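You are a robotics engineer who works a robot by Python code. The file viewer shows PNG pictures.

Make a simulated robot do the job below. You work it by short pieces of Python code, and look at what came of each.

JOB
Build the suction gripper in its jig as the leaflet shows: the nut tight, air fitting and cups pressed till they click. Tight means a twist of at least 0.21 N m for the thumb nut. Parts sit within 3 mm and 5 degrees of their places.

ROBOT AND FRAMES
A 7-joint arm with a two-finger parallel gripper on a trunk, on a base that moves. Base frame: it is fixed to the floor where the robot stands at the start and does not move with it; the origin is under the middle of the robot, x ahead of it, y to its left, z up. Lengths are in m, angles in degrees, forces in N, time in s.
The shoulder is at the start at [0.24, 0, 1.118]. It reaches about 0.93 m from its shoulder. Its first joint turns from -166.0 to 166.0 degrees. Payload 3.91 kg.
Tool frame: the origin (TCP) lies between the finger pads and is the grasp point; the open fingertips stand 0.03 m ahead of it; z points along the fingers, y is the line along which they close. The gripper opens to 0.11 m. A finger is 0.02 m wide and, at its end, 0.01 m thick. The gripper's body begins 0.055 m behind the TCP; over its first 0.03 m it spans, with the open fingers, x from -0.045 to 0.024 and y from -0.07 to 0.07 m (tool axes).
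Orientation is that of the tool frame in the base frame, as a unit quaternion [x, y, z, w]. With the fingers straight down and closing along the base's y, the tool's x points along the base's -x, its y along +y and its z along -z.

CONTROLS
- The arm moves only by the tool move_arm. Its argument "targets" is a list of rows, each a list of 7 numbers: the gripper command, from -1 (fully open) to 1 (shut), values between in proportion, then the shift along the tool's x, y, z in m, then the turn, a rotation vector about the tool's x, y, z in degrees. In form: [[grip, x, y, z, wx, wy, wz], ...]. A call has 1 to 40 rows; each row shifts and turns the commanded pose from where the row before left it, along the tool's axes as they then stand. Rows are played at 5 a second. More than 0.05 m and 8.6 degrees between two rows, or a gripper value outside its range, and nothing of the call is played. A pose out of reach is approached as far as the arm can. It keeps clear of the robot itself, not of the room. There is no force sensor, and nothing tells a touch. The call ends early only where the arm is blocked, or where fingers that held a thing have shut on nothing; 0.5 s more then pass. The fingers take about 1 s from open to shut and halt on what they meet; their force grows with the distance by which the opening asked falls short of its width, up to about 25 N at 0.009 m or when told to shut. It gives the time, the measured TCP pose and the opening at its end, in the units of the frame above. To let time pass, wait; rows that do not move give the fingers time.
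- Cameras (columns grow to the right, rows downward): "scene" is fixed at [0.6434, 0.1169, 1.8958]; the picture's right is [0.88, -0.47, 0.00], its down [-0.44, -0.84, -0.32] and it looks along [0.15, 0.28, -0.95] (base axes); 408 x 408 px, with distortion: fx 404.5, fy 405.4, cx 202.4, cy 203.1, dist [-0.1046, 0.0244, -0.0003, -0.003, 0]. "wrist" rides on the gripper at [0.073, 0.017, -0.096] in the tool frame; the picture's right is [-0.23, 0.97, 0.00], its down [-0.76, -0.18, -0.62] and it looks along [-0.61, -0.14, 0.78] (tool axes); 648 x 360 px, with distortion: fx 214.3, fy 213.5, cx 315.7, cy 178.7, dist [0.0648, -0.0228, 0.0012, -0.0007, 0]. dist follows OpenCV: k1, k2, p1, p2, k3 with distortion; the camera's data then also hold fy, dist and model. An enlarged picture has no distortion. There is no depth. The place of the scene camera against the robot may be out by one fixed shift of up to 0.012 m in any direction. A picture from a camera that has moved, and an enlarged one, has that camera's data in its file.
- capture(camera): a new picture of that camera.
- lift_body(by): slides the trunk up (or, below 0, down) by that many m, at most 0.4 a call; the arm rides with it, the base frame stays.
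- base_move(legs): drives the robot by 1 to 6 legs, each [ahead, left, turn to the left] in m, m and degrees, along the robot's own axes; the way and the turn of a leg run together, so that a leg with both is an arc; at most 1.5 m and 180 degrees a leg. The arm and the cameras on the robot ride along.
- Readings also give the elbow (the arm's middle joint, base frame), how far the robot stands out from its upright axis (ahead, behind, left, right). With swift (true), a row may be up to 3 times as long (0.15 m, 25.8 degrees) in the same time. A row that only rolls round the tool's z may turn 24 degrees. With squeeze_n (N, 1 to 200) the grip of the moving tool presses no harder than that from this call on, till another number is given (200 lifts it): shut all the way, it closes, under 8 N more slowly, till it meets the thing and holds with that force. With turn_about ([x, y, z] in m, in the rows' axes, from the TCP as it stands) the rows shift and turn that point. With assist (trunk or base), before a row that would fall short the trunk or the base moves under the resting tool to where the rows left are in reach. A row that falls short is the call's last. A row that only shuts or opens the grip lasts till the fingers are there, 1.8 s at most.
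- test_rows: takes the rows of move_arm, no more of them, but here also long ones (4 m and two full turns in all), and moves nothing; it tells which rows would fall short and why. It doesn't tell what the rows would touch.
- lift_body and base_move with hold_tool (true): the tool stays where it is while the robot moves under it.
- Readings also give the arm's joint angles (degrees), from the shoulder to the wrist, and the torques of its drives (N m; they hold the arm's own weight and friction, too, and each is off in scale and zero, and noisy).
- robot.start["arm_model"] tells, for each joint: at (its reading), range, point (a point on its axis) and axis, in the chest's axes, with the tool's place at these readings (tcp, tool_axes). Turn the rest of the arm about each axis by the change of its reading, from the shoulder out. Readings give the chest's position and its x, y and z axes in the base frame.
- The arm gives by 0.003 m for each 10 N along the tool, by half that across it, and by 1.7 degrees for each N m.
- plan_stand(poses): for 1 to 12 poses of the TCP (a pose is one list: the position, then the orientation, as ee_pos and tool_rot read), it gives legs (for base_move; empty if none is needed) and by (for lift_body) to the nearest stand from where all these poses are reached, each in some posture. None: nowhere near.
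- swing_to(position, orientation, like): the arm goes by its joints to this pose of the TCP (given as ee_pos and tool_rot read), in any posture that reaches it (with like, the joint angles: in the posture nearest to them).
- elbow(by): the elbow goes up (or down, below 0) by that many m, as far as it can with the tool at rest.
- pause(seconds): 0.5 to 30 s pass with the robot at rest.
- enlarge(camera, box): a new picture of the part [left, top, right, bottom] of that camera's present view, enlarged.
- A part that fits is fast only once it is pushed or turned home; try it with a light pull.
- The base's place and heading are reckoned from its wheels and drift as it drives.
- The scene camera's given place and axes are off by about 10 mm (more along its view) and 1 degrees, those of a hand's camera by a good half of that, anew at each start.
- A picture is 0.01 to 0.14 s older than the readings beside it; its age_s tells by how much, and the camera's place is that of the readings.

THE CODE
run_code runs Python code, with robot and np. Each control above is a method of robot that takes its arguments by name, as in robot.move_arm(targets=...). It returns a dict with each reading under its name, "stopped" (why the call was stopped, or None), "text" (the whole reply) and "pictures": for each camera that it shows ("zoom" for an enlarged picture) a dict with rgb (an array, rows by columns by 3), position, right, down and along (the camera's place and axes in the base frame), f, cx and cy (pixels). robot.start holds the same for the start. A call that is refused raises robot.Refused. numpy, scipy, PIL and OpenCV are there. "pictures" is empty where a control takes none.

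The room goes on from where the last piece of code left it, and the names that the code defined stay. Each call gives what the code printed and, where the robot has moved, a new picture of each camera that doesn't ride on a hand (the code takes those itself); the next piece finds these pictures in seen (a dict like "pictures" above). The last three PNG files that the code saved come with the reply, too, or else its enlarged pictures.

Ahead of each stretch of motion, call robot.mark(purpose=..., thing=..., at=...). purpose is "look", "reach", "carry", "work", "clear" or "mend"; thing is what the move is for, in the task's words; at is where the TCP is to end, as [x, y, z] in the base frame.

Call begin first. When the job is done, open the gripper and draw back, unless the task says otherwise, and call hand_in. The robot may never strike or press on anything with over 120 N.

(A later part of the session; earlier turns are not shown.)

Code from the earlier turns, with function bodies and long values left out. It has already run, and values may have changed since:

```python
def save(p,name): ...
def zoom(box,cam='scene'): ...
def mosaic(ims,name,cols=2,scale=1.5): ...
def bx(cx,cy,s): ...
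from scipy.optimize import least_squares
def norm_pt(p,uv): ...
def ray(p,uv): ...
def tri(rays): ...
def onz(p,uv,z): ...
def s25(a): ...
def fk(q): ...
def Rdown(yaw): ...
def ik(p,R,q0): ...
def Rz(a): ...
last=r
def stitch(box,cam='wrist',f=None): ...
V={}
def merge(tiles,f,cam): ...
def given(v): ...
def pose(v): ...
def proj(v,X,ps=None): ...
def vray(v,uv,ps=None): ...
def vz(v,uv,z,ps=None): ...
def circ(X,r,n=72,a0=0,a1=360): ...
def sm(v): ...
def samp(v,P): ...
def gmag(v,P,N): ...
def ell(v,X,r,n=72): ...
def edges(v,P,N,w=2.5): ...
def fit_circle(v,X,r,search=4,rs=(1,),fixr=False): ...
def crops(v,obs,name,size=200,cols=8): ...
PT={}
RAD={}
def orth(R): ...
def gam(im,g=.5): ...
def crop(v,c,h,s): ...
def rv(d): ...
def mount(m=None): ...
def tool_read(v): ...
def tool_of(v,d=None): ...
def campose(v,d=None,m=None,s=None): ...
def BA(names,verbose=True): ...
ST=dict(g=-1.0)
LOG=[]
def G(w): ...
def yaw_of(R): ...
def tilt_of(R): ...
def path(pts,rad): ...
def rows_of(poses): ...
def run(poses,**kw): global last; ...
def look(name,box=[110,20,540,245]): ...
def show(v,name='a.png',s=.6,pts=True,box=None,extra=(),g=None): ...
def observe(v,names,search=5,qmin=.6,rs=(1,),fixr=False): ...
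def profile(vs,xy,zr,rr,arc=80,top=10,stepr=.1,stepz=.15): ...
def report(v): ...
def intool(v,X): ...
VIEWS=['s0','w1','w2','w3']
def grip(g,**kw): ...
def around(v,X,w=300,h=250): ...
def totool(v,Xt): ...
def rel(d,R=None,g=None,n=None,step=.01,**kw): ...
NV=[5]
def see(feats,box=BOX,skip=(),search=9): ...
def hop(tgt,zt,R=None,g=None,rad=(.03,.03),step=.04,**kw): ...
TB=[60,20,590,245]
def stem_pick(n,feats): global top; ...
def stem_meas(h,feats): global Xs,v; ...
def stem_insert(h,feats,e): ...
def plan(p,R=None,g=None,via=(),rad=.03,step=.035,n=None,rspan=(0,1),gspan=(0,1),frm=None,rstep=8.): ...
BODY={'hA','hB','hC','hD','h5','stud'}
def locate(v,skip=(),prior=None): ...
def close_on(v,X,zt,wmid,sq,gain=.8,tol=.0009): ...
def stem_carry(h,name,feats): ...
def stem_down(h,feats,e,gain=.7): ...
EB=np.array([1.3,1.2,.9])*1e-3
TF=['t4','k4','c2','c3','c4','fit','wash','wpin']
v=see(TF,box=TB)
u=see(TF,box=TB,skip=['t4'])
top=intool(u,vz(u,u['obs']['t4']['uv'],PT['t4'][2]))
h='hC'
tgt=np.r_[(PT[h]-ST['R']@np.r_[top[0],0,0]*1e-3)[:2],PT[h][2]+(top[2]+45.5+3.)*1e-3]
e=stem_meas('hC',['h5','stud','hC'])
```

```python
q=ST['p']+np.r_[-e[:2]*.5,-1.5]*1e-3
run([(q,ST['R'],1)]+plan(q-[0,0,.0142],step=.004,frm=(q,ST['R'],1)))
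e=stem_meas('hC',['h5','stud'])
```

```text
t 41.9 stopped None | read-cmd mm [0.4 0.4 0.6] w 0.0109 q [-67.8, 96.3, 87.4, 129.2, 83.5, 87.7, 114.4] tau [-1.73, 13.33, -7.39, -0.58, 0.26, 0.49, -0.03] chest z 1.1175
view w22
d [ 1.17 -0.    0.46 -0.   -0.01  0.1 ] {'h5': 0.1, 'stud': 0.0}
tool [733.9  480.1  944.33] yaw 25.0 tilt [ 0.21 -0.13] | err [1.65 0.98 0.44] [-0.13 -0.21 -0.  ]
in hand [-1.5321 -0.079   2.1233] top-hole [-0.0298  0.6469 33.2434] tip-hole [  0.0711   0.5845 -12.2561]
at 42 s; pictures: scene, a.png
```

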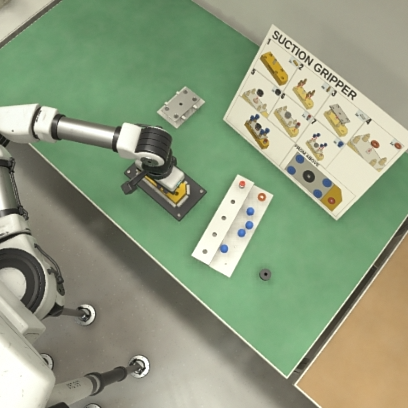

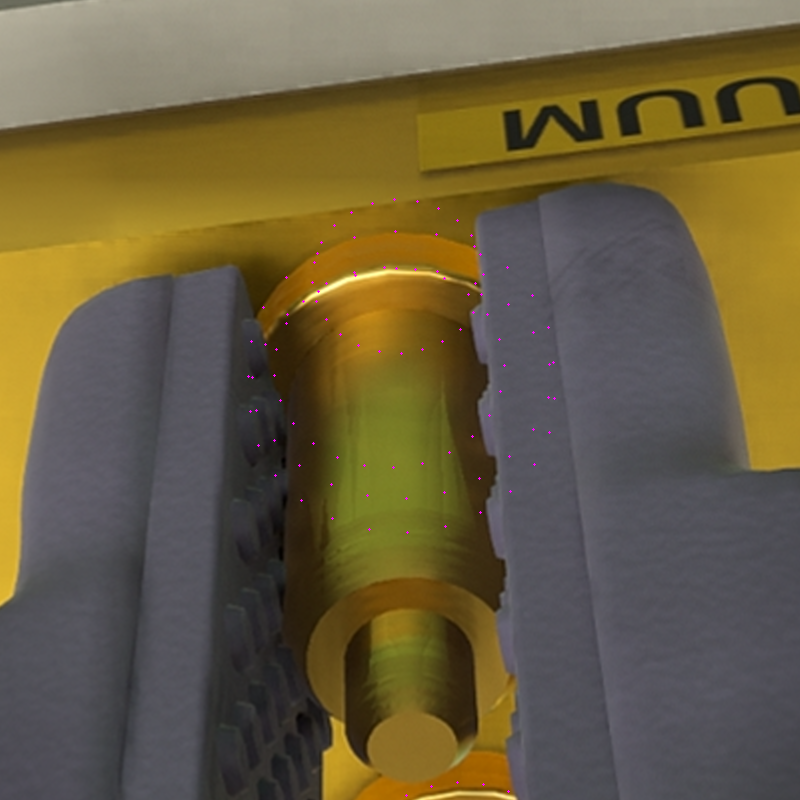

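```python
ax=(PT['p3']+PT['p4']-PT['p1']-PT['p2']);pyaw=np.degrees(np.arctan2(ax[1],ax[0]));ax=(PT['hA']+PT['hB']-PT['hC']-PT['hD']);jyaw=np.degrees(np.arctan2(ax[1],ax[0]));print(pyaw,jyaw)
JC=(PT['hA']+PT['hB']+PT['hC']+PT['hD'])/4
def inpl(X): return (Rz(-pyaw)@(X-PT['p0'])*1e3).round(1)
def injig(X): return (Rz(-jyaw)@(X-JC)*1e3).round(2)
for n in ['p1','p2','p3','p4']: print(n,inpl(PT[n]))
for n in ['hA','hB','hC','hD','h5','stud']: print(n,injig(PT[n]))
for uv in [(281,226),(365,293),(515,155),(431,87)]: print('corner',inpl(vz(V['s0'],uv,.897)))
for uv in [(379,119),(311,183),(489,207),(421,271)]: print('rail',inpl(vz(V['s0'],uv,.892)))
for uv in [(36,242),(799,117),(282,488),(161,428)]: print('body',injig(vz(V['w5'],np.array(uv)/.6,.909)))
print(tri([vray(V['s0'],(498,210)),vray(V['w1'],(1443,838))]),tri([vray(V['s0'],(544,175)),vray(V['w1'],(1436,880))]))
w=V['w1'];show(w,s=3,box=around(w,PT['p0'],170,170),extra=[(PT[n]-[0,0,.005],RAD[n]) for n in ['p2','p3','p4']]);
```

```text
18.930044414735402 109.99269276215036
p1 [-38.1  18.    0. ]
p2 [-37.9 -18.    0. ]
p3 [37.8 18.  -0. ]
p4 [ 37.8 -18.   -0. ]
hA [37.91 17.94  0.01]
hB [ 37.9  -17.94   0.01]
hC [-37.88  17.97  -0.01]
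hD [-37.93 -17.97  -0.01]
h5 [-69.84   7.99  -0.02]
stud [-0.01 -0.   23.97]
corner [-52.5  26.7  -0. ]
corner [-51.5 -27.3  -0. ]
corner [ 51.1 -28.2  -0. ]
corner [51.6 27.4 -0. ]
rail [23.8 35.9 -5. ]
rail [-24.   35.2  -5. ]
rail [ 24.  -36.3  -5. ]
rail [-23.2 -36.4  -5. ]
body [-85.64  27.9    0.03]
body [51.92 27.78  0.03]
body [-67.78 -27.91   0.03]
body [-85.72 -10.2    0.03]
(array([0.9282, 0.6617, 0.8932]), [0.0005652064832152103, 0.000565206483215371]) (array([0.9601, 0.6739, 0.8822]), [0.00017301281156293326, 0.0001730128115629102])
at 42 s; pictures: a.png
```

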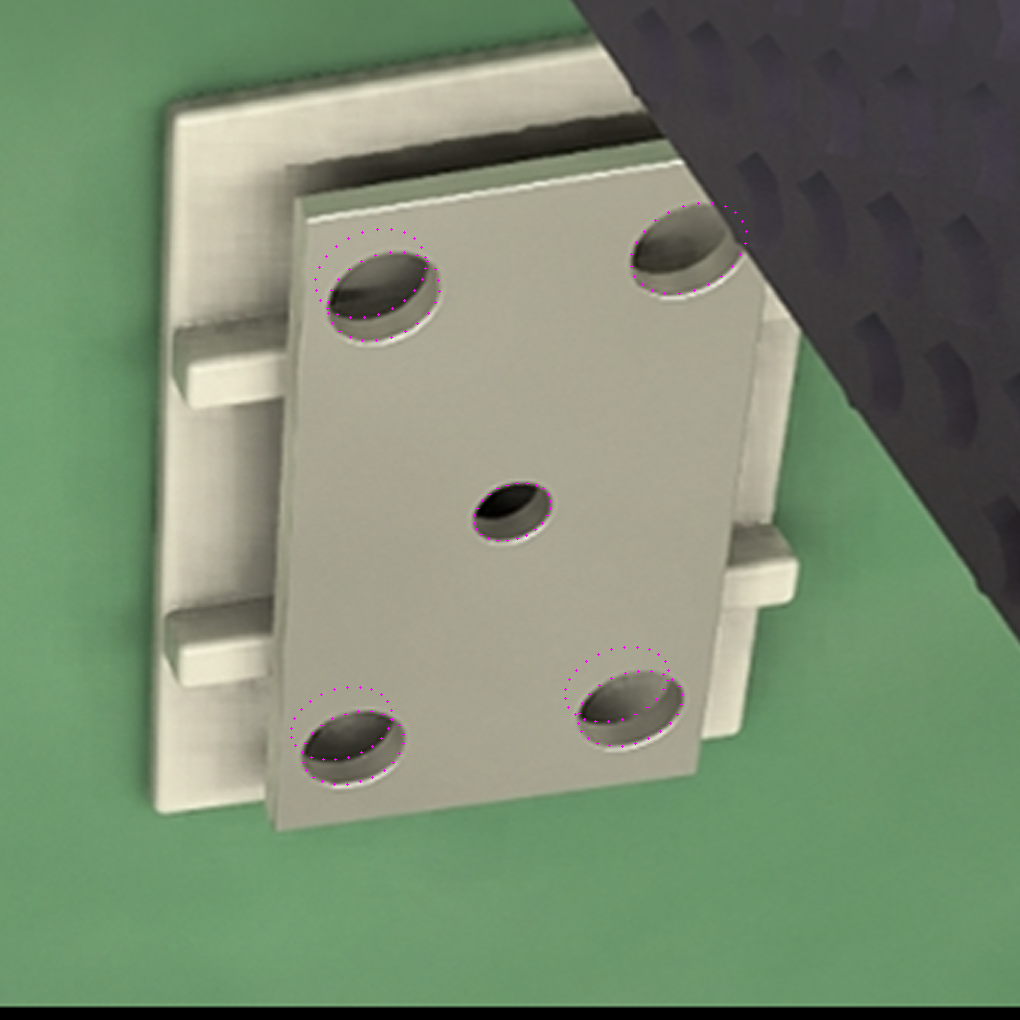

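```python
robot.mark(purpose='clear',thing='fourth stem',at=list(np.r_[ST['p'][:2],.99]))
grip(G(.028))
v=see(['h5','stud']);VS=v
for h in 'ABCD':
    o=fit_circle(v,PT['h'+h]+[0,0,.0335],.002,14);print(h,((o['X']-PT['h'+h])*1e3).round(2),o['q'])
tgt=np.r_[PT['p0'][:2],.9205]
ps=hop(tgt-[.001,.0005,0],.995,R=Rdown(pyaw),g=G(.076),rad=(.025,.05),rspan=(.12,.8),gspan=(.12,.6))
print(robot.test_rows(targets=rows_of(ps))['text'])
robot.mark(purpose='reach',thing='plate',at=list(tgt))
run(ps)
PF=['p0','p1','p2','p3','p4']
v=see(PF,search=12);print(intool(v,PT['p0']));show(v,s=.6);crops(v,v['obs'],'b.png')
```

```text
t 42.7 stopped None | read-cmd mm [1.3 2.6 0.7] w 0.0276 q [-68.0, 96.3, 87.4, 129.2, 83.6, 87.7, 114.5] tau [-0.15, 13.9, -7.98, -0.56, 0.03, -0.03, -0.08] chest z 1.1175
view w23
no features
tool [733.2  482.47 944.08] yaw 24.97 tilt [ 0.31 -0.1 ] | err [0.96 3.35 0.2 ] [-0.1  -0.31 -0.03]
A [-0.16  0.74 33.5 ] 0.8611111111111112
B [-0.36  1.22 33.5 ] 0.8888888888888888
C [-0.41  1.38 33.5 ] 0.7083333333333334
D [-0.82  1.18 33.5 ] 0.9027777777777778
every row is in reach
t 45.9 stopped None | read-cmd mm [2.  0.7 1.5] w 0.0755 q [-52.3, 92.3, 91.4, 74.6, 87.6, 89.3, 159.4] tau [-0.78, 20.54, -8.85, 0.18, 0.04, -0.12, -0.09] chest z 1.1175
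view w24
d [-0.59 -0.25  0.02 -0.02  0.   -0.01] {'p0': 0.2, 'p3': 0.4, 'p4': 0.5}
tool [891.31 691.49 921.44] yaw 18.91 tilt [-0.06  0.09] | err [1.36 0.23 0.94] [ 0.09  0.06 -0.02]
[ 0.2413  0.3262 24.3904]
at 46 s; pictures: scene, a.png, b.png
```

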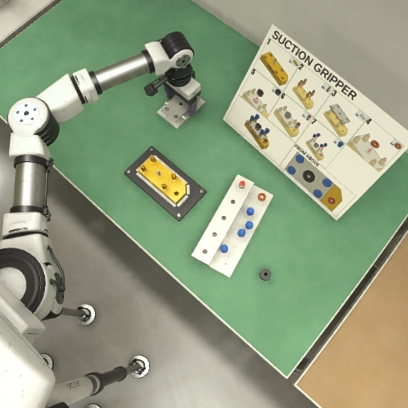

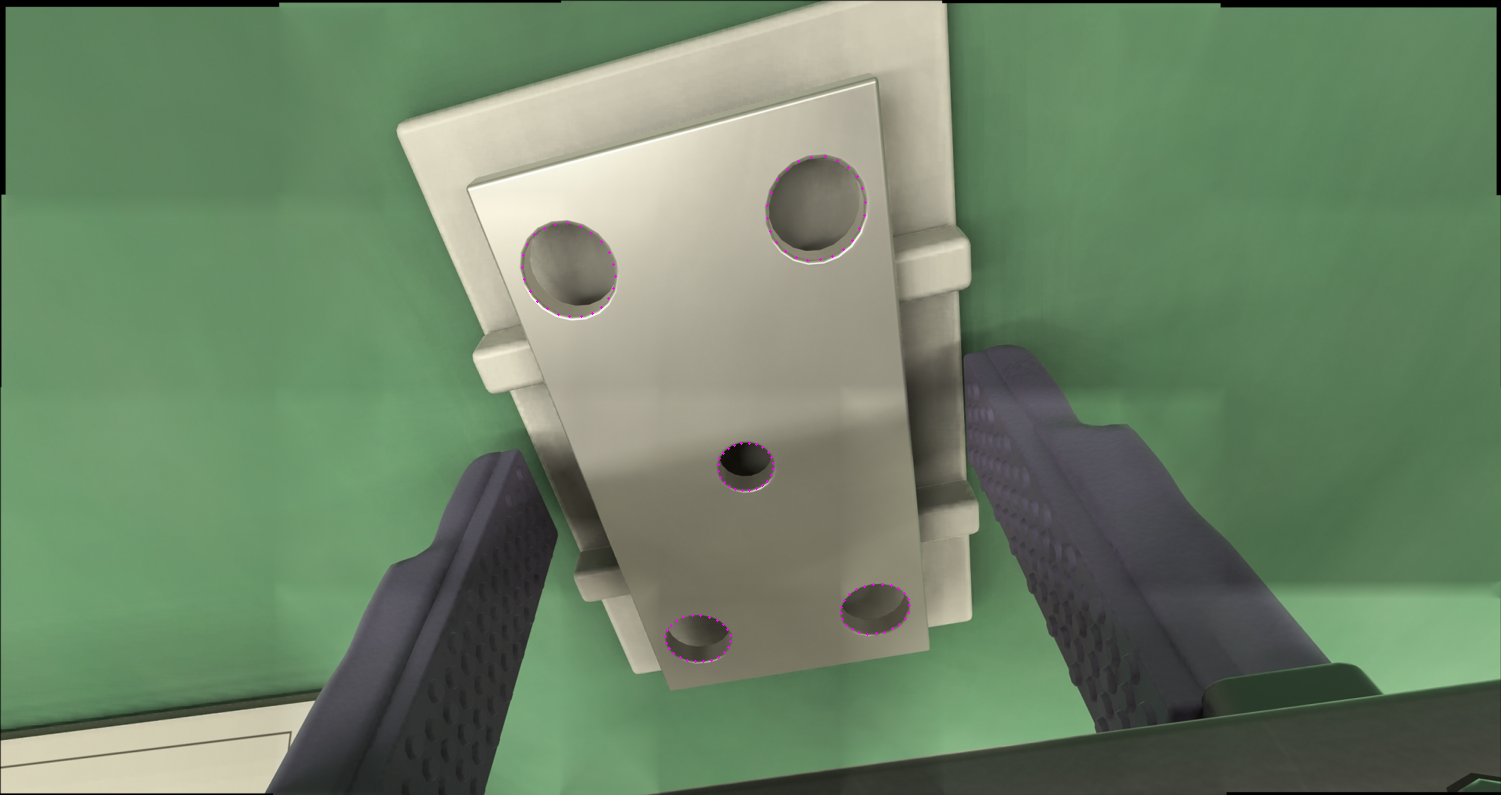

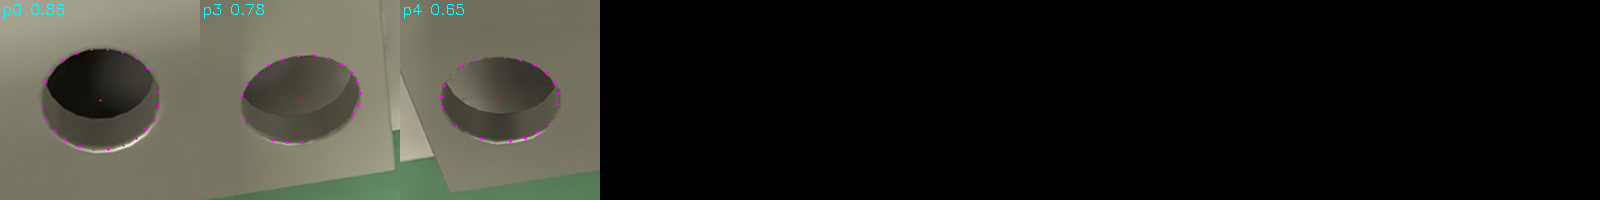

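```python
q=ST['p']+[0,0,-.0015]
run([(q,ST['R'],G(.066)),(q,ST['R'],1)],squeeze_n=200)
v=see(PF,search=8);VP0=v;print(intool(v,PT['p0']))
show(v,s=1.2,box=around(v,PT['p0']-[.015,.005,0],450,560));
```

```text
t 47.4 stopped None | read-cmd mm [2.2 2.8 2.6] w 0.0558 q [-52.3, 92.2, 91.5, 74.7, 87.7, 89.2, 159.4] tau [-0.34, 20.64, -8.79, 0.07, -0.01, -0.04, -0.03] chest z 1.1175
view w25
d [-1.32 -0.9  -0.79 -0.02  0.01  0.01] {'p3': 0.3, 'p4': 0.1}
tool [890.71 691.6  919.77] yaw 18.98 tilt [-0.1   0.13] | err [0.76 0.35 0.77] [0.13 0.1  0.05]
[-0.2998  0.0021 22.7208]
at 47 s; pictures: scene, a.png
```

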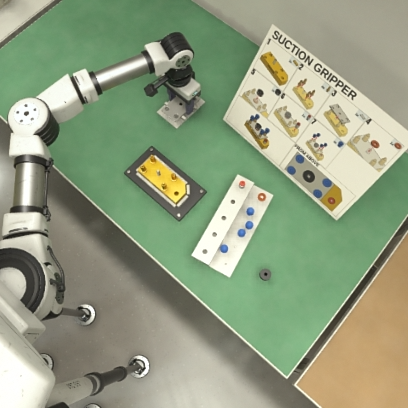

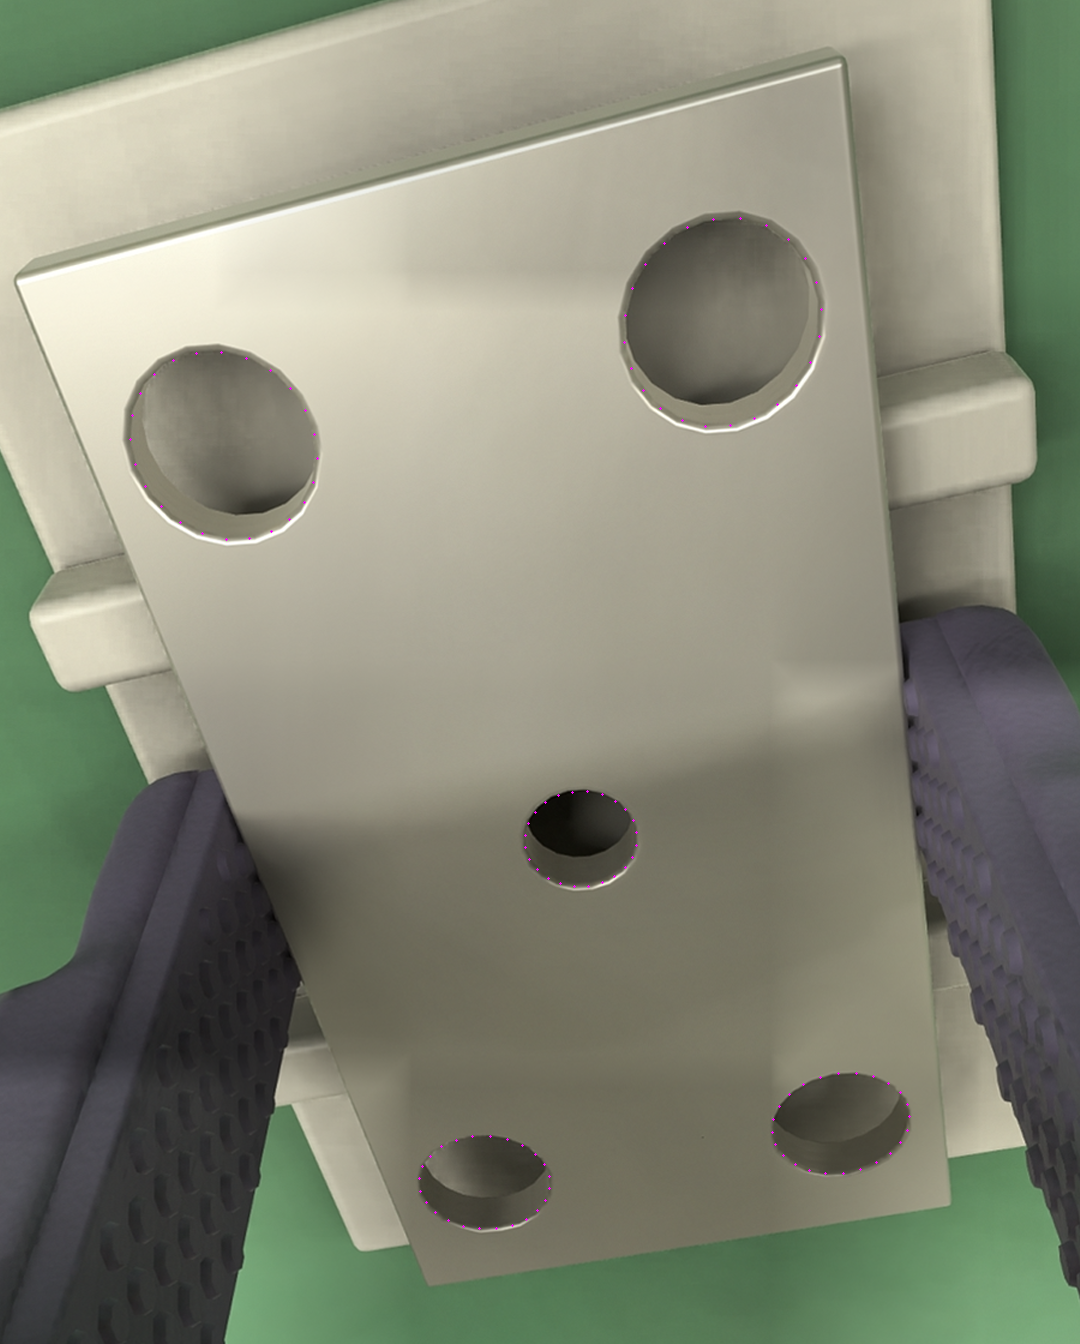

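```python
PLT={n:intool(v,PT[n]) for n in PF}
Rj=Rdown(jyaw)
tgt=np.r_[(JC-Rj@np.array([-.0003,0,0]))[:2],.9745]
robot.mark(purpose='carry',thing='plate',at=list(np.r_[tgt[:2],.941]))
run(hop(tgt-[.0016,.0006,0],.992,R=Rj,rad=(.05,.017),rspan=(.08,.88),step=.03))
v=see(['h5','k3','k4'],search=14);show(v,s=.6);crops(v,v['obs'],'b.png')
```

```text
t 52.5 stopped None | read-cmd mm [1.4 2.4 1. ] w 0.0558 q [-71.1, 102.1, 86.4, 123.7, 77.7, 86.3, 38.0] tau [-0.7, 13.53, -8.56, -1.61, 0.01, -0.1, -0.01] chest z 1.118
view w26
no features
tool [738.89 523.17 974.62] yaw 110.11 tilt [-0.1 -0.3] | err [1.1  2.28 0.12] [-0.3   0.1   0.12]
Traceback (most recent call last):
  File "code38", line 7, in <module>
    v=see(['h5','k3','k4'],search=14);show(v,s=.6);crops(v,v['obs'],'b.png')
                                                   ~~~~~^^^^^^^^^^^^^^^^^^^^
  File "code10", line 53, in crops
    mosaic(ims,name,cols=cols,scale=1)
    ~~~~~~^^^^^^^^^^^^^^^^^^^^^^^^^^^^
  File "code2", line 8, in mosaic
    Image.fromarray(np.vstack(rows)).save(name)
                    ~~~~~~~~~^^^^^^
ValueError: need at least one array to concatenate
at 53 s; pictures: scene, a.png
```

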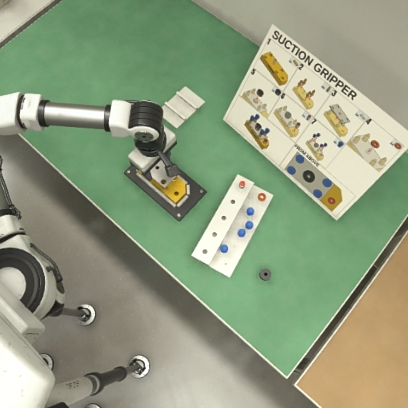

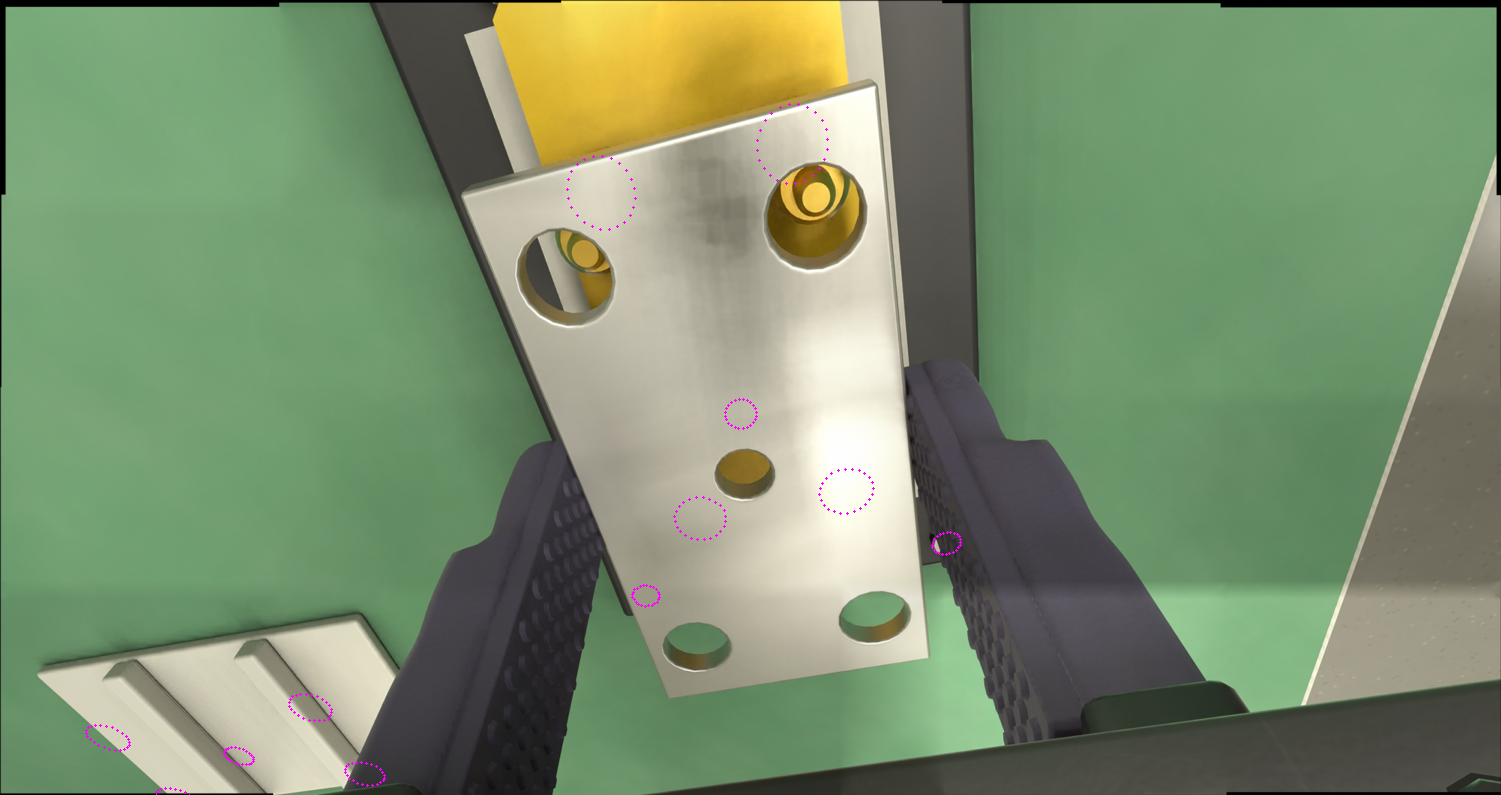

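```python
for h in 'ABCD': PT['s'+h]=PT['h'+h]+[0,0,.0334];RAD['s'+h]=.002;BODY.add('s'+h)
for n in ['t1','t2','t3','t4']: RAD[n]=RAD[n]
BOX=[110,0,540,245]
v=see(['h5','sC','sD'],box=BOX,search=22)
def plate_fit(v):
    out={}
    for n in PF:
        o=fit_circle(v,totool(v,PLT[n]),.0049 if n=='p0' else .00695,3,fixr=True);out[n]=intool(v,o['X']);print(n,(out[n]-PLT[n]).round(2),round(o['q'],2),end=' | ')
    print();return out
plate_fit(VP0);plate_fit(v)
def plate_off(v):
    es=[(totool(v,PLT[a])-PT[b])*1e3 for a,b in [('p1','sC'),('p2','sD'),('p3','sA'),('p4','sB')]];print(np.round(es,2));return np.mean(es,0)
e=plate_off(v)
show(v,s=1,box=around(v,totool(v,[25,3,23]),450,620),extra=[(totool(v,PLT[n]),RAD[n]) for n in PF]);
```

```text
view w27
d [ 1.48 -1.14  1.27 -0.02 -0.01  0.07] {'sC': 0.5, 'sD': 0.6}
tool [740.37 522.03 975.89] yaw 110.19 tilt [-0.09 -0.31] | err [2.57 1.14 1.39] [-0.31  0.09  0.19]
p0 [ 0.07 -0.09 -0.  ] 0.62 | p1 [ 0.14 -0.07 -0.  ] 0.71 | p2 [ 0.22 -0.03  0.  ] 0.76 | p3 [-0.26 -0.15 -0.  ] 0.32 | p4 [-0.21 -0.11 -0.  ] 0.43 | 
p0 [ 0.17 -0.24 -0.  ] 0.51 | p1 [ 0.05 -0.02  0.  ] 0.57 | p2 [0.15 0.06 0.  ] 0.62 | p3 [-0.04  0.   -0.  ] 0.68 | p4 [-0.05  0.08  0.  ] 0.74 | 
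[[ 1.11  0.24 10.96]
 [ 1.08  0.51 10.94]
 [ 0.89  0.19 10.66]
 [ 0.94  0.41 10.63]]
at 53 s; pictures: a.png
```

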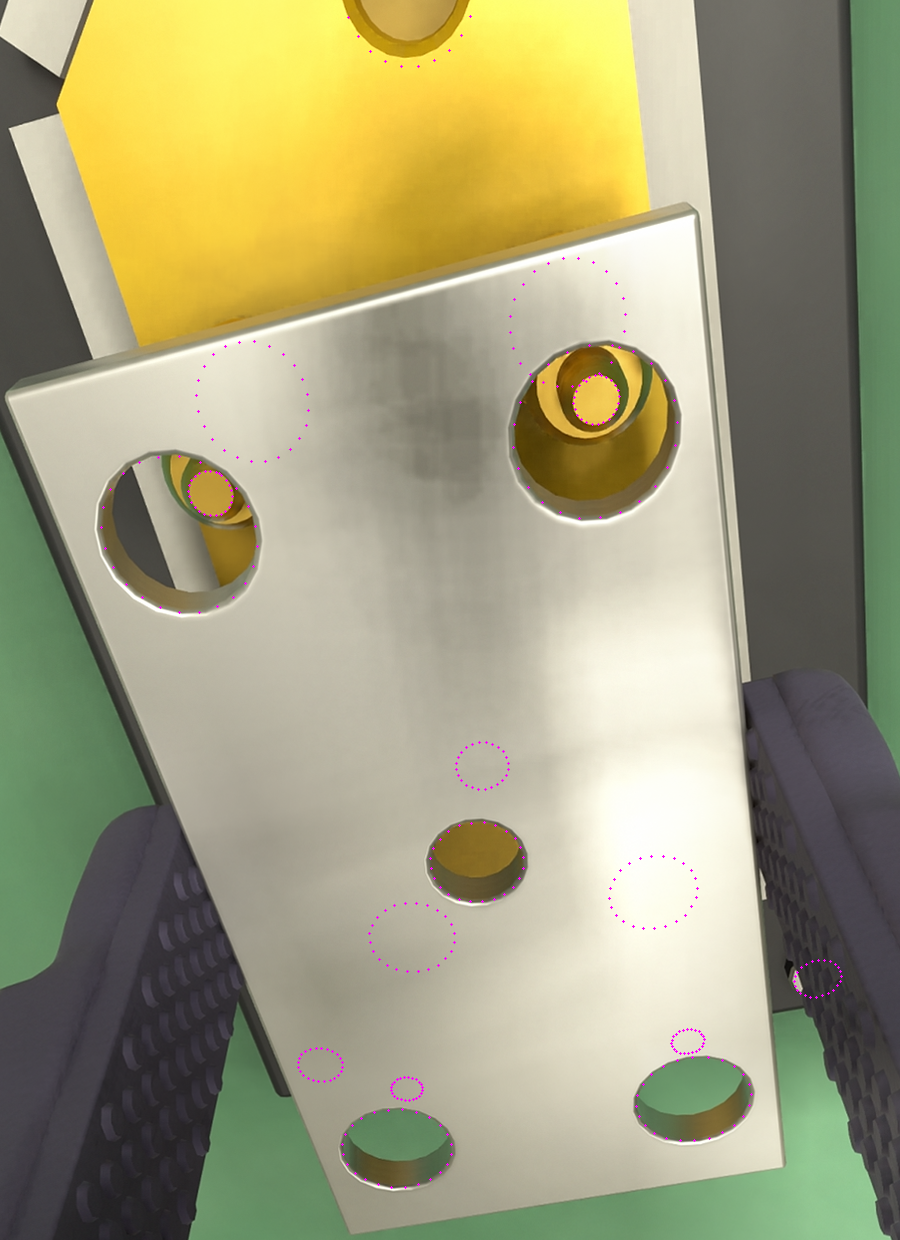

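```python
rel([-.9,0,-9.8],step=.005)
SF=['sA','sB','sC','sD']
v=see(SF+['stud'],box=BOX,search=16);e=plate_off(v)
show(v,s=1,box=around(v,totool(v,[25,3,23]),450,620),extra=[(totool(v,PLT[n]),RAD[n]) for n in PF]);
```

```text
t 53.5 stopped None | read-cmd mm [-1.3  1.  -0.2] w 0.0558 q [-71.2, 101.5, 87.5, 124.5, 78.8, 85.6, 37.4] tau [-0.88, 13.57, -8.51, -1.05, 0.04, -0.14, -0.07] chest z 1.118
view w28
d [ 1.33 -0.98  0.62  0.    0.01 -0.65] {'sA': 0.4, 'sB': 0.5}
tool [737.19 521.24 964.93] yaw 109.47 tilt [-0.15 -0.23] | err [0.3  0.36 0.23] [-0.23  0.15 -0.53]
[[-2.61 -0.46 -0.05]
 [-2.49 -0.61 -0.09]
 [-1.93 -0.19 -0.22]
 [-1.73 -0.39 -0.27]]
at 54 s; pictures: scene, a.png
```

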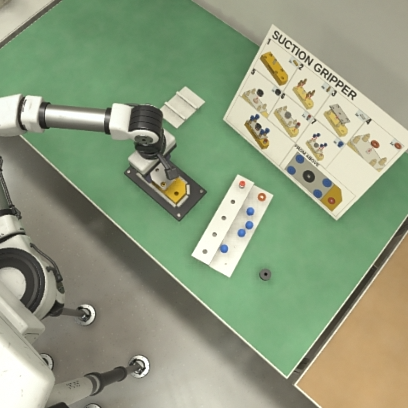

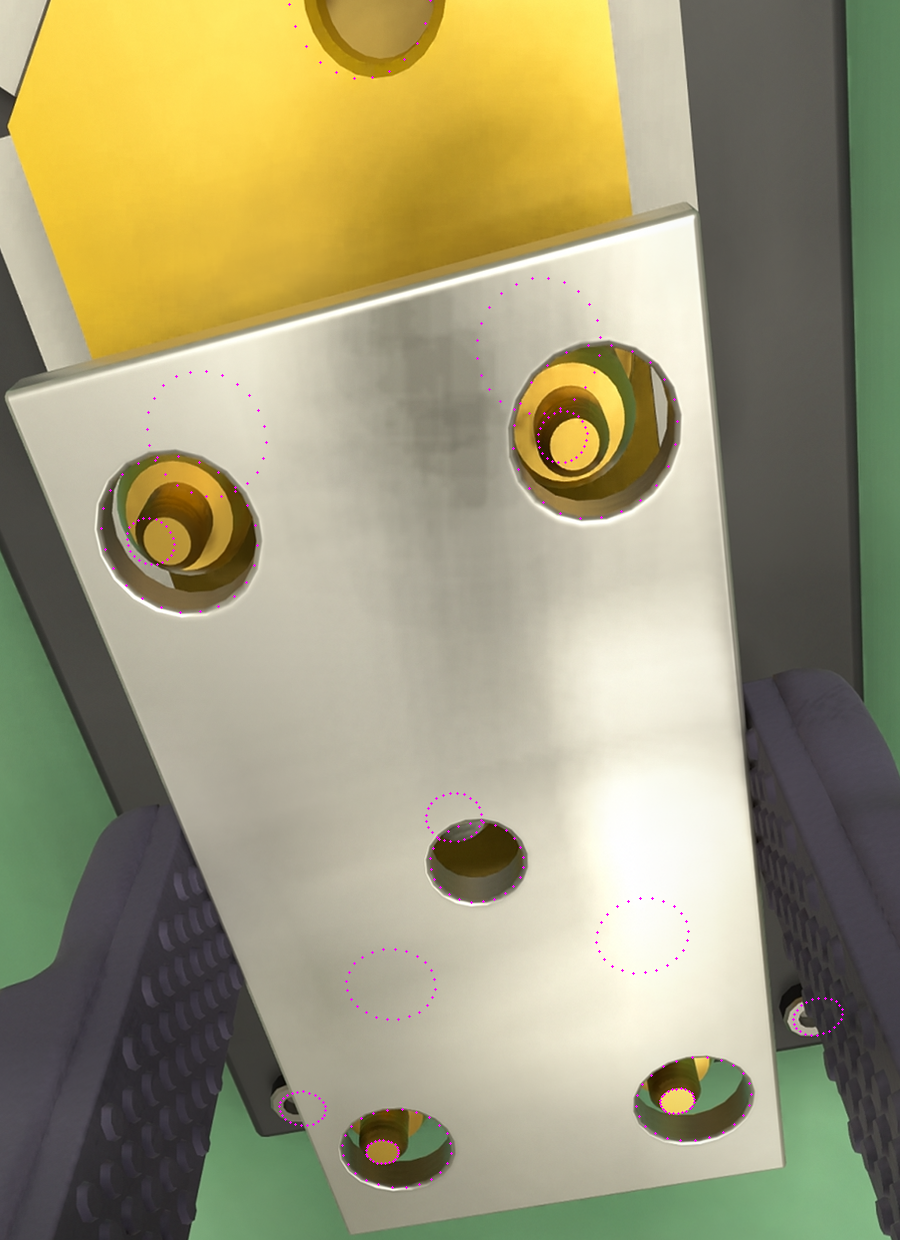

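```python
def relocate(v,feats,search=20,prior=[2,2,.6,.07,.07,.6],sg=1.5):
    observe(v,feats,search)
    ns=[n for n in feats if n in v['obs']];P=np.array([PT[n] for n in ns]);uv=np.array([v['obs'][n]['uv'] for n in ns])
    s=least_squares(lambda d:np.r_[((proj(v,P,campose(v,d))-uv)/sg).ravel(),d/prior],np.zeros(6));v['d']=s.x;v['pose']=campose(v)
    print('d',s.x.round(2),{n:round(float(e),1) for n,e in zip(ns,np.linalg.norm(proj(v,P)-uv,axis=1))});return report(v)
relocate(v,SF);e=plate_off(v)
for c,rd in LOG:
    pf,Rf,_=fk(np.array(rd['joint angles']));pw=Rz(20.6)@pf+[0.2964,0.2966,1.1175]
    print(rd['time_s'],((np.array(rd['ee_pos'])-c['p'])*1e3).round(1),((pw-c['p'])*1e3).round(1),rd['chest position'],rd['robot x, y, heading'])
```

```text
d [ 2.05 -1.53  1.36 -0.01  0.01  0.13] {'sA': 2.0, 'sB': 1.6, 'sC': 1.4, 'sD': 2.2}
tool [737.91 520.69 965.67] yaw 110.24 tilt [-0.14 -0.24] | err [ 1.02 -0.2   0.97] [-0.24  0.14  0.25]
[[-1.32 -1.07  0.7 ]
 [-1.37 -0.76  0.66]
 [-1.61 -1.15  0.51]
 [-1.58 -0.89  0.46]]
4.8 [0.9 1.3 1.2] [-1.2 -0.9  1.2] [0.2974, 0.2983, 1.1175] [0.169, 0.2528, 20.6]
6.4 [-0.5  0.7  1.5] [-2.8 -0.6  0.6] [0.2974, 0.2984, 1.1175] [0.169, 0.2528, 20.6]
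7.5 [-0.6  0.8  1.5] [-2.8 -0.6  0.6] [0.2974, 0.2984, 1.1175] [0.169, 0.2528, 20.6]
11.4 [ 1.6 -0.1 -0.8] [ 0.6 -1.4  0.6] [0.2975, 0.2984, 1.1175] [0.169, 0.2528, 20.6]
12.3 [ 1.2 -0.1  0. ] [ 0.2 -0.9  0.5] [0.2975, 0.2984, 1.1175] [0.169, 0.2528, 20.6]
13.5 [0.1 1.1 1.3] [-0.8 -0.6  1.1] [0.2974, 0.2984, 1.1175] [0.169, 0.2528, 20.6]
14.3 [0.2 1.1 1.2] [-0.8 -0.9  0.7] [0.2974, 0.2984, 1.1175] [0.169, 0.2528, 20.6]
17.3 [0.7 1.8 1.7] [-1.4  0.6  1.9] [0.2975, 0.2984, 1.1175] [0.169, 0.2528, 20.6]
18.4 [1.1 1.5 2.4] [-0.8 -0.8  2. ] [0.2974, 0.2984, 1.1175] [0.169, 0.2528, 20.6]
20.5 [-1.5  2.4  0.3] [-3.   0.3  1.4] [0.2974, 0.2984, 1.1175] [0.169, 0.2528, 20.6]
21.2 [1.  2.1 0.9] [-0.6  0.2  1. ] [0.2975, 0.2984, 1.1175] [0.169, 0.2528, 20.6]
21.9 [-0.1  1.7  0.2] [-0.5 -0.3  1.3] [0.2974, 0.2984, 1.1175] [0.169, 0.2528, 20.6]
23.3 [0.6 3.2 0.8] [-1.7 -0.4  1.5] [0.2975, 0.2984, 1.1175] [0.169, 0.2528, 20.6]
24.1 [0.6 3.2 0.7] [-2.  -0.2  1.5] [0.2974, 0.2984, 1.1175] [0.169, 0.2528, 20.6]
26.6 [1.  1.4 0.4] [-0.5 -0.3  2.1] [0.2974, 0.2984, 1.1175] [0.169, 0.2528, 20.6]
27.9 [1.1 1.3 0.3] [-0.3 -0.9  1.4] [0.2974, 0.2984, 1.1175] [0.169, 0.2528, 20.6]
30.9 [1.4 1.9 0.6] [-0.1 -0.6  1.4] [0.2974, 0.2983, 1.1175] [0.169, 0.2528, 20.6]
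32.6 [1.1 2.1 1.1] [-0.3 -0.8  1.6] [0.2975, 0.2984, 1.1175] [0.169, 0.2528, 20.6]
33.4 [1.1 2.1 1.1] [-0.3 -0.8  1.6] [0.2974, 0.2984, 1.1175] [0.169, 0.2528, 20.6]
36.8 [ 0.1  0.7 -0.8] [-1.9 -1.   0.9] [0.2974, 0.2984, 1.1175] [0.169, 0.2528, 20.6]
38.0 [ 0.1  0.8 -0.7] [-1.9 -1.   0.9] [0.2974, 0.2984, 1.1175] [0.169, 0.2528, 20.6]
40.4 [ 0.9  0.3 -0.7] [-0.3 -1.2  0. ] [0.2974, 0.2984, 1.1175] [0.169, 0.2528, 20.6]
41.9 [0.4 0.4 0.6] [-0.8 -0.4  1.4] [0.2975, 0.2982, 1.1175] [0.169, 0.2528, 20.6]
42.7 [1.3 2.6 0.7] [-1.1  1.1  1.4] [0.2974, 0.2984, 1.1175] [0.169, 0.2529, 20.6]
45.9 [2.  0.7 1.5] [ 0.3 -0.6  2.6] [0.2975, 0.2984, 1.1175] [0.169, 0.2528, 20.6]
47.4 [2.2 2.8 2.6] [ 0.3 -1.1  2.6] [0.2974, 0.2984, 1.1175] [0.169, 0.2528, 20.6]
52.5 [1.4 2.4 1. ] [-0.2  1.3 -0.5] [0.2971, 0.2987, 1.118] [0.169, 0.2528, 20.6]
53.5 [-1.3  1.  -0.2] [-1.8 -0.6 -0.2] [0.2971, 0.2987, 1.118] [0.169, 0.2528, 20.6]
at 54 s; pictures: none, as the robot has not moved
```

```python
rel([1.2,.8,-1.5],R=Rz(-.2)@ST['R'])
v=see(SF,box=BOX,search=22);relocate(v,SF);e=plate_off(v)
show(v,s=1,box=around(v,totool(v,[25,3,23]),450,620),extra=[(totool(v,PLT[n]),RAD[n]) for n in PF]);
```

```text
t 54.4 stopped None | read-cmd mm [0.  2.4 1.6] w 0.0558 q [-71.0, 101.6, 87.6, 124.4, 79.3, 85.5, 37.9] tau [-0.48, 13.52, -8.46, -1.65, -0.07, -0.04, -0.09] chest z 1.118
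view w29
d [ 1.16 -1.59  0.51 -0.    0.01 -0.66] {'sA': 0.4, 'sB': 0.5}
tool [739.   522.37 964.34] yaw 109.01 tilt [-0.03  0.2 ] | err [0.91 0.69 1.14] [ 0.2   0.03 -0.78]
d [ 1.81 -2.13  1.25 -0.01  0.01  0.03] {'sA': 1.7, 'sB': 1.6, 'sC': 1.6, 'sD': 2.2}
tool [739.65 521.84 965.08] yaw 109.71 tilt [-0.02  0.19] | err [1.56 0.15 1.88] [ 0.19  0.02 -0.08]
[[ 0.08  0.28 -0.21]
 [ 0.15  0.28 -0.09]
 [ 0.45  0.45  0.08]
 [ 0.6   0.39  0.2 ]]
at 54 s; pictures: scene, a.png
```

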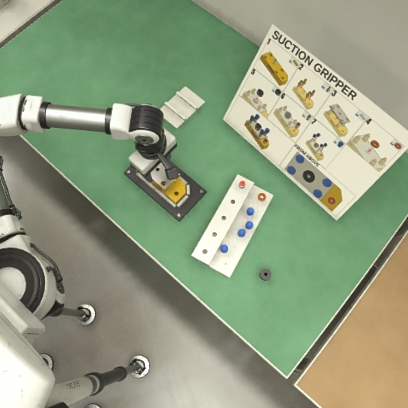

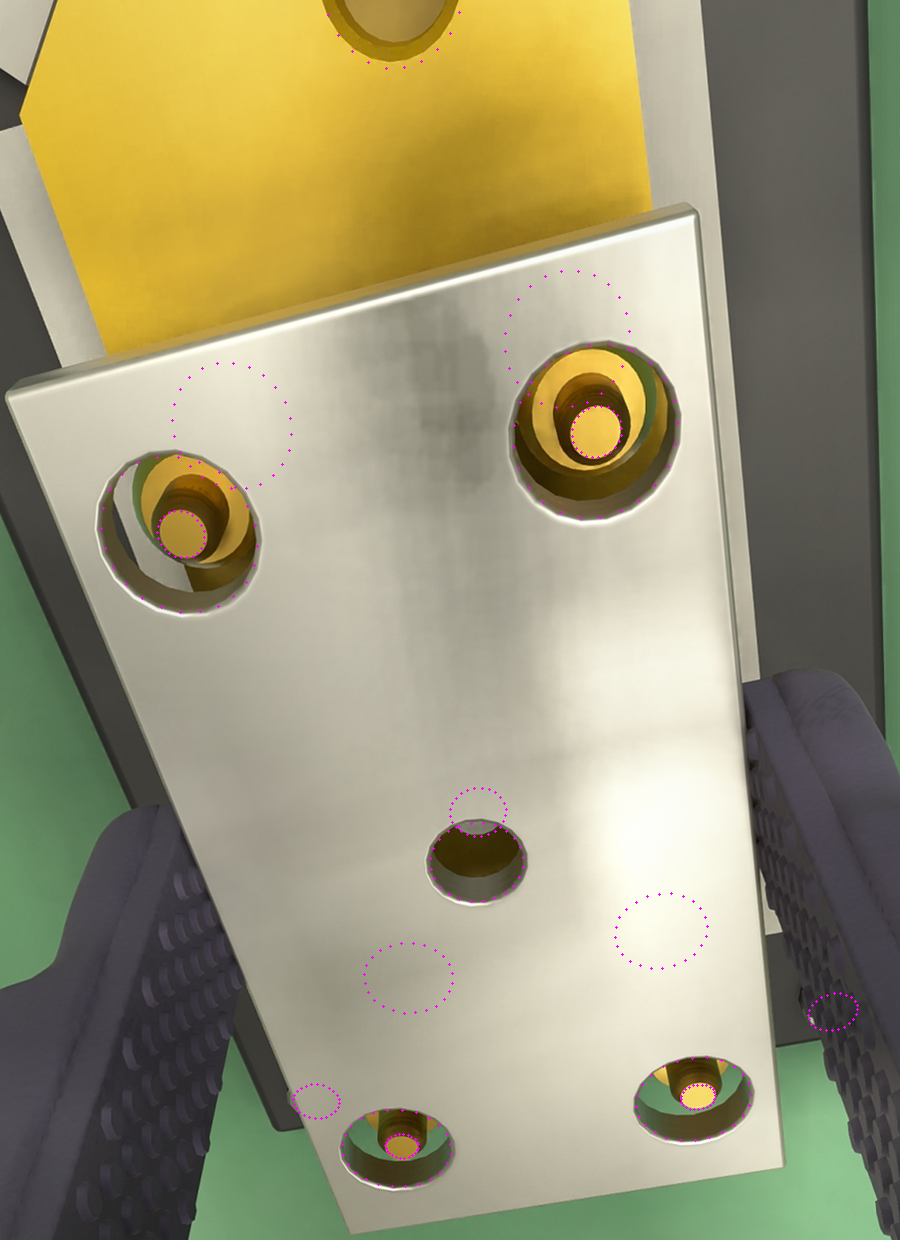

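```python
rel([-.1,-.3,-9],step=.004)
PT0={n:PT[n].copy() for n in PT}
def see2(feats,d0=None,box=None,search=14,**kw):
    NV[0]+=1;v=look('w%d'%NV[0],box or BOX);print('view w%d'%NV[0])
    if d0 is not None: v['d']=np.array(d0,float);v['pose']=campose(v)
    relocate(v,feats,search+8,**kw);relocate(v,feats,8,**kw);return v
DB=[1.7,-1.5,1,0,0,0]
v=see2(SF+['stud'],DB);e=plate_off(v)
if e[2]<-7.5 and max(abs(np.array(last['joint torques'][4:6])))<.8:
    rel([0,0,-(24.4+e[2])-.3],step=.004)
    v=see2(SF+['stud'],DB);e=plate_off(v)
plate_fit(v)
show(v,s=1,box=around(v,totool(v,[25,3,23]),450,620),extra=[(totool(v,PLT[n]),RAD[n]) for n in PF]);
```

```text
t 55.7 stopped None | read-cmd mm [0.  1.8 1.3] w 0.0558 q [-70.9, 101.0, 88.7, 124.5, 80.2, 84.9, 37.6] tau [-0.36, 13.55, -8.5, -1.08, 0.02, -0.08, -0.04] chest z 1.118
view w30
d [ 0.76 -1.02  0.76 -0.   -0.    0.08] {'sA': 1.1, 'sB': 0.5, 'sC': 1.0, 'sD': 1.4, 'stud': 3.0}
tool [739.42 521.57 956.24] yaw 109.94 tilt [-0.1  -0.05] | err [1.42 0.19 2.04] [-0.05  0.1   0.14]
d [ 0.76 -1.03  0.76 -0.   -0.    0.08] {'sA': 1.1, 'sB': 0.5, 'sC': 1.0, 'sD': 1.4, 'stud': 3.0}
tool [739.42 521.57 956.24] yaw 109.94 tilt [-0.1  -0.05] | err [1.42 0.19 2.04] [-0.05  0.1   0.14]
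[[-0.02 -0.1  -8.88]
 [-0.    0.03 -8.84]
 [ 0.07 -0.03 -8.85]
 [ 0.17  0.04 -8.83]]
t 57.4 stopped None | read-cmd mm [0.8 0.8 1.6] w 0.0558 q [-70.5, 100.0, 90.8, 124.5, 82.1, 83.8, 37.3] tau [-0.81, 14.43, -8.68, -0.58, 0.1, -0.18, -0.08] chest z 1.118
view w31
d [ 0.53 -1.09 -0.01  0.01 -0.01  0.08] {'sA': 0.7, 'sB': 0.9, 'sC': 0.8, 'sD': 0.8, 'stud': 3.3}
tool [740.08 521.79 940.43] yaw 109.99 tilt [-0.19 -0.11] | err [2.09 0.4  2.08] [-0.11  0.19  0.19]
d [ 0.53 -1.1  -0.01  0.01 -0.01  0.08] {'sA': 0.7, 'sB': 0.9, 'sC': 0.8, 'sD': 0.8, 'stud': 3.3}
tool [740.08 521.78 940.43] yaw 109.99 tilt [-0.19 -0.11] | err [2.09 0.4  2.08] [-0.11  0.19  0.19]
[[  0.64   0.09 -24.64]
 [  0.65   0.25 -24.68]
 [  0.67   0.13 -24.64]
 [  0.75   0.24 -24.69]]
p0 [ 0.1  -0.25 -0.  ] 0.49 | p1 [ 0.03 -0.11 -0.  ] 0.4 | p2 [0.12 0.04 0.  ] 0.54 | p3 [-0.23  0.05  0.  ] 0.47 | p4 [-0.2   0.09  0.  ] 0.64 |
at 57 s; pictures: scene, a.png
```

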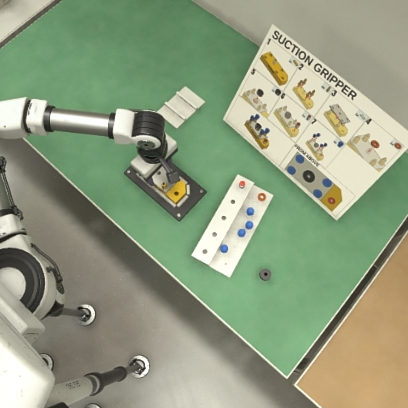

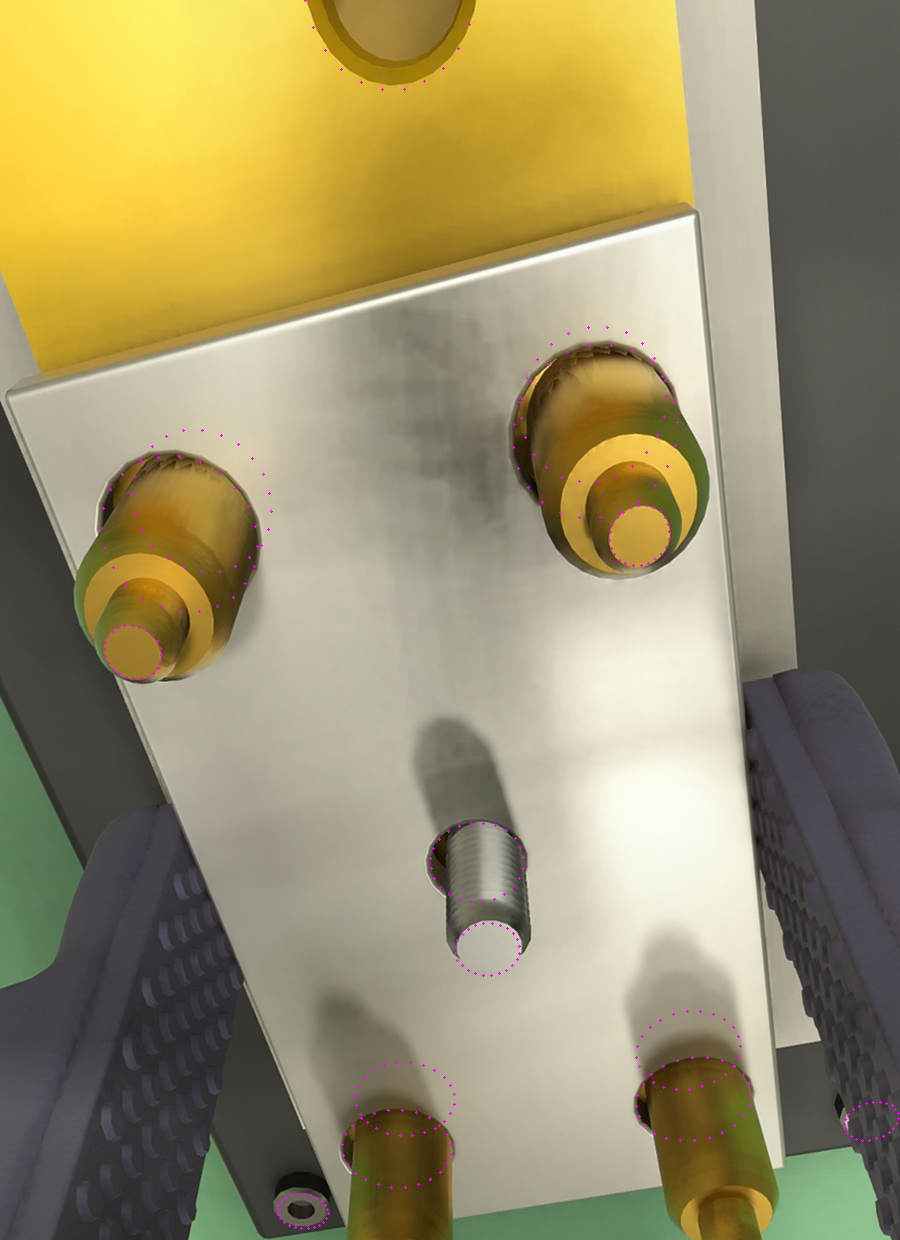

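```python
robot.mark(purpose='clear',thing='plate',at=list(np.r_[ST['p'][:2],.99]))
grip(G(.07))
v=see2(SF+['stud'],DB);plate_fit(v);VPL=v
w=V['w2']
print(profile([V['w2'],V['w1']],PT['wash'][:2],(878,896),(5,12),top=8))
a=show(w,None,s=5,box=around(w,PT['wash']-[0,0,.004],70,70),extra=[(PT['wash']-[0,0,.004],.011)])
w=V['w9']
b_=show(w,None,s=700/400,box=around(w,PT['nut']-[0,0,.008],200,200),extra=[(PT['nut']-[0,0,.016],.014)],g=.5)
mosaic([a,b_],'a.png',scale=1)
print(profile([V['w9'],V['w3']],PT['nut'][:2],(876,898),(13,15),top=4))
```

```text
t 58.2 stopped None | read-cmd mm [2.  1.2 1.2] w 0.0707 q [-70.5, 99.9, 90.9, 124.5, 82.2, 83.7, 37.3] tau [-0.8, 13.67, -8.55, -0.49, 0.03, -0.12, -0.06] chest z 1.118
view w32
d [-0.11 -1.26  0.01 -0.   -0.01  0.18] {'sA': 0.5, 'sB': 1.3, 'sC': 1.0, 'stud': 2.8}
tool [740.05 521.73 939.39] yaw 110.02 tilt [-0.05 -0.12] | err [2.06 0.35 1.04] [-0.12  0.05  0.23]
d [-0.13 -1.26 -0.04  0.01  0.    0.13] {'sA': 0.4, 'sB': 1.1, 'sC': 0.7, 'sD': 1.0, 'stud': 3.2}
tool [740.03 521.73 939.34] yaw 109.97 tilt [-0.05 -0.1 ] | err [2.04 0.34 0.99] [-0.1   0.05  0.18]
p0 [-0.47  0.01 -0.  ] 0.33 | p1 [-0.31  0.12 -0.  ] 0.32 | p2 [-0.12 -0.29 -0.  ] 0.4 | p3 [-1.13  0.1  -0.  ] 0.22 | p4 [-1.22 -0.26 -0.  ] 0.51 | 
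[(890.4, 10.9, 3.67), (881.4, 8.6, 3.46), (895.7, 5.0, 3.32), (895.1, 11.4, 3.26), (883.4, 7.1, 2.73), (894.5, 7.8, 1.26)]
[(896.7, 14.0, 3.41), (883.6, 14.0, 2.97), (878.8, 13.2, 2.69), (895.6, 14.3, 2.18)]
at 58 s; pictures: scene, a.png
```

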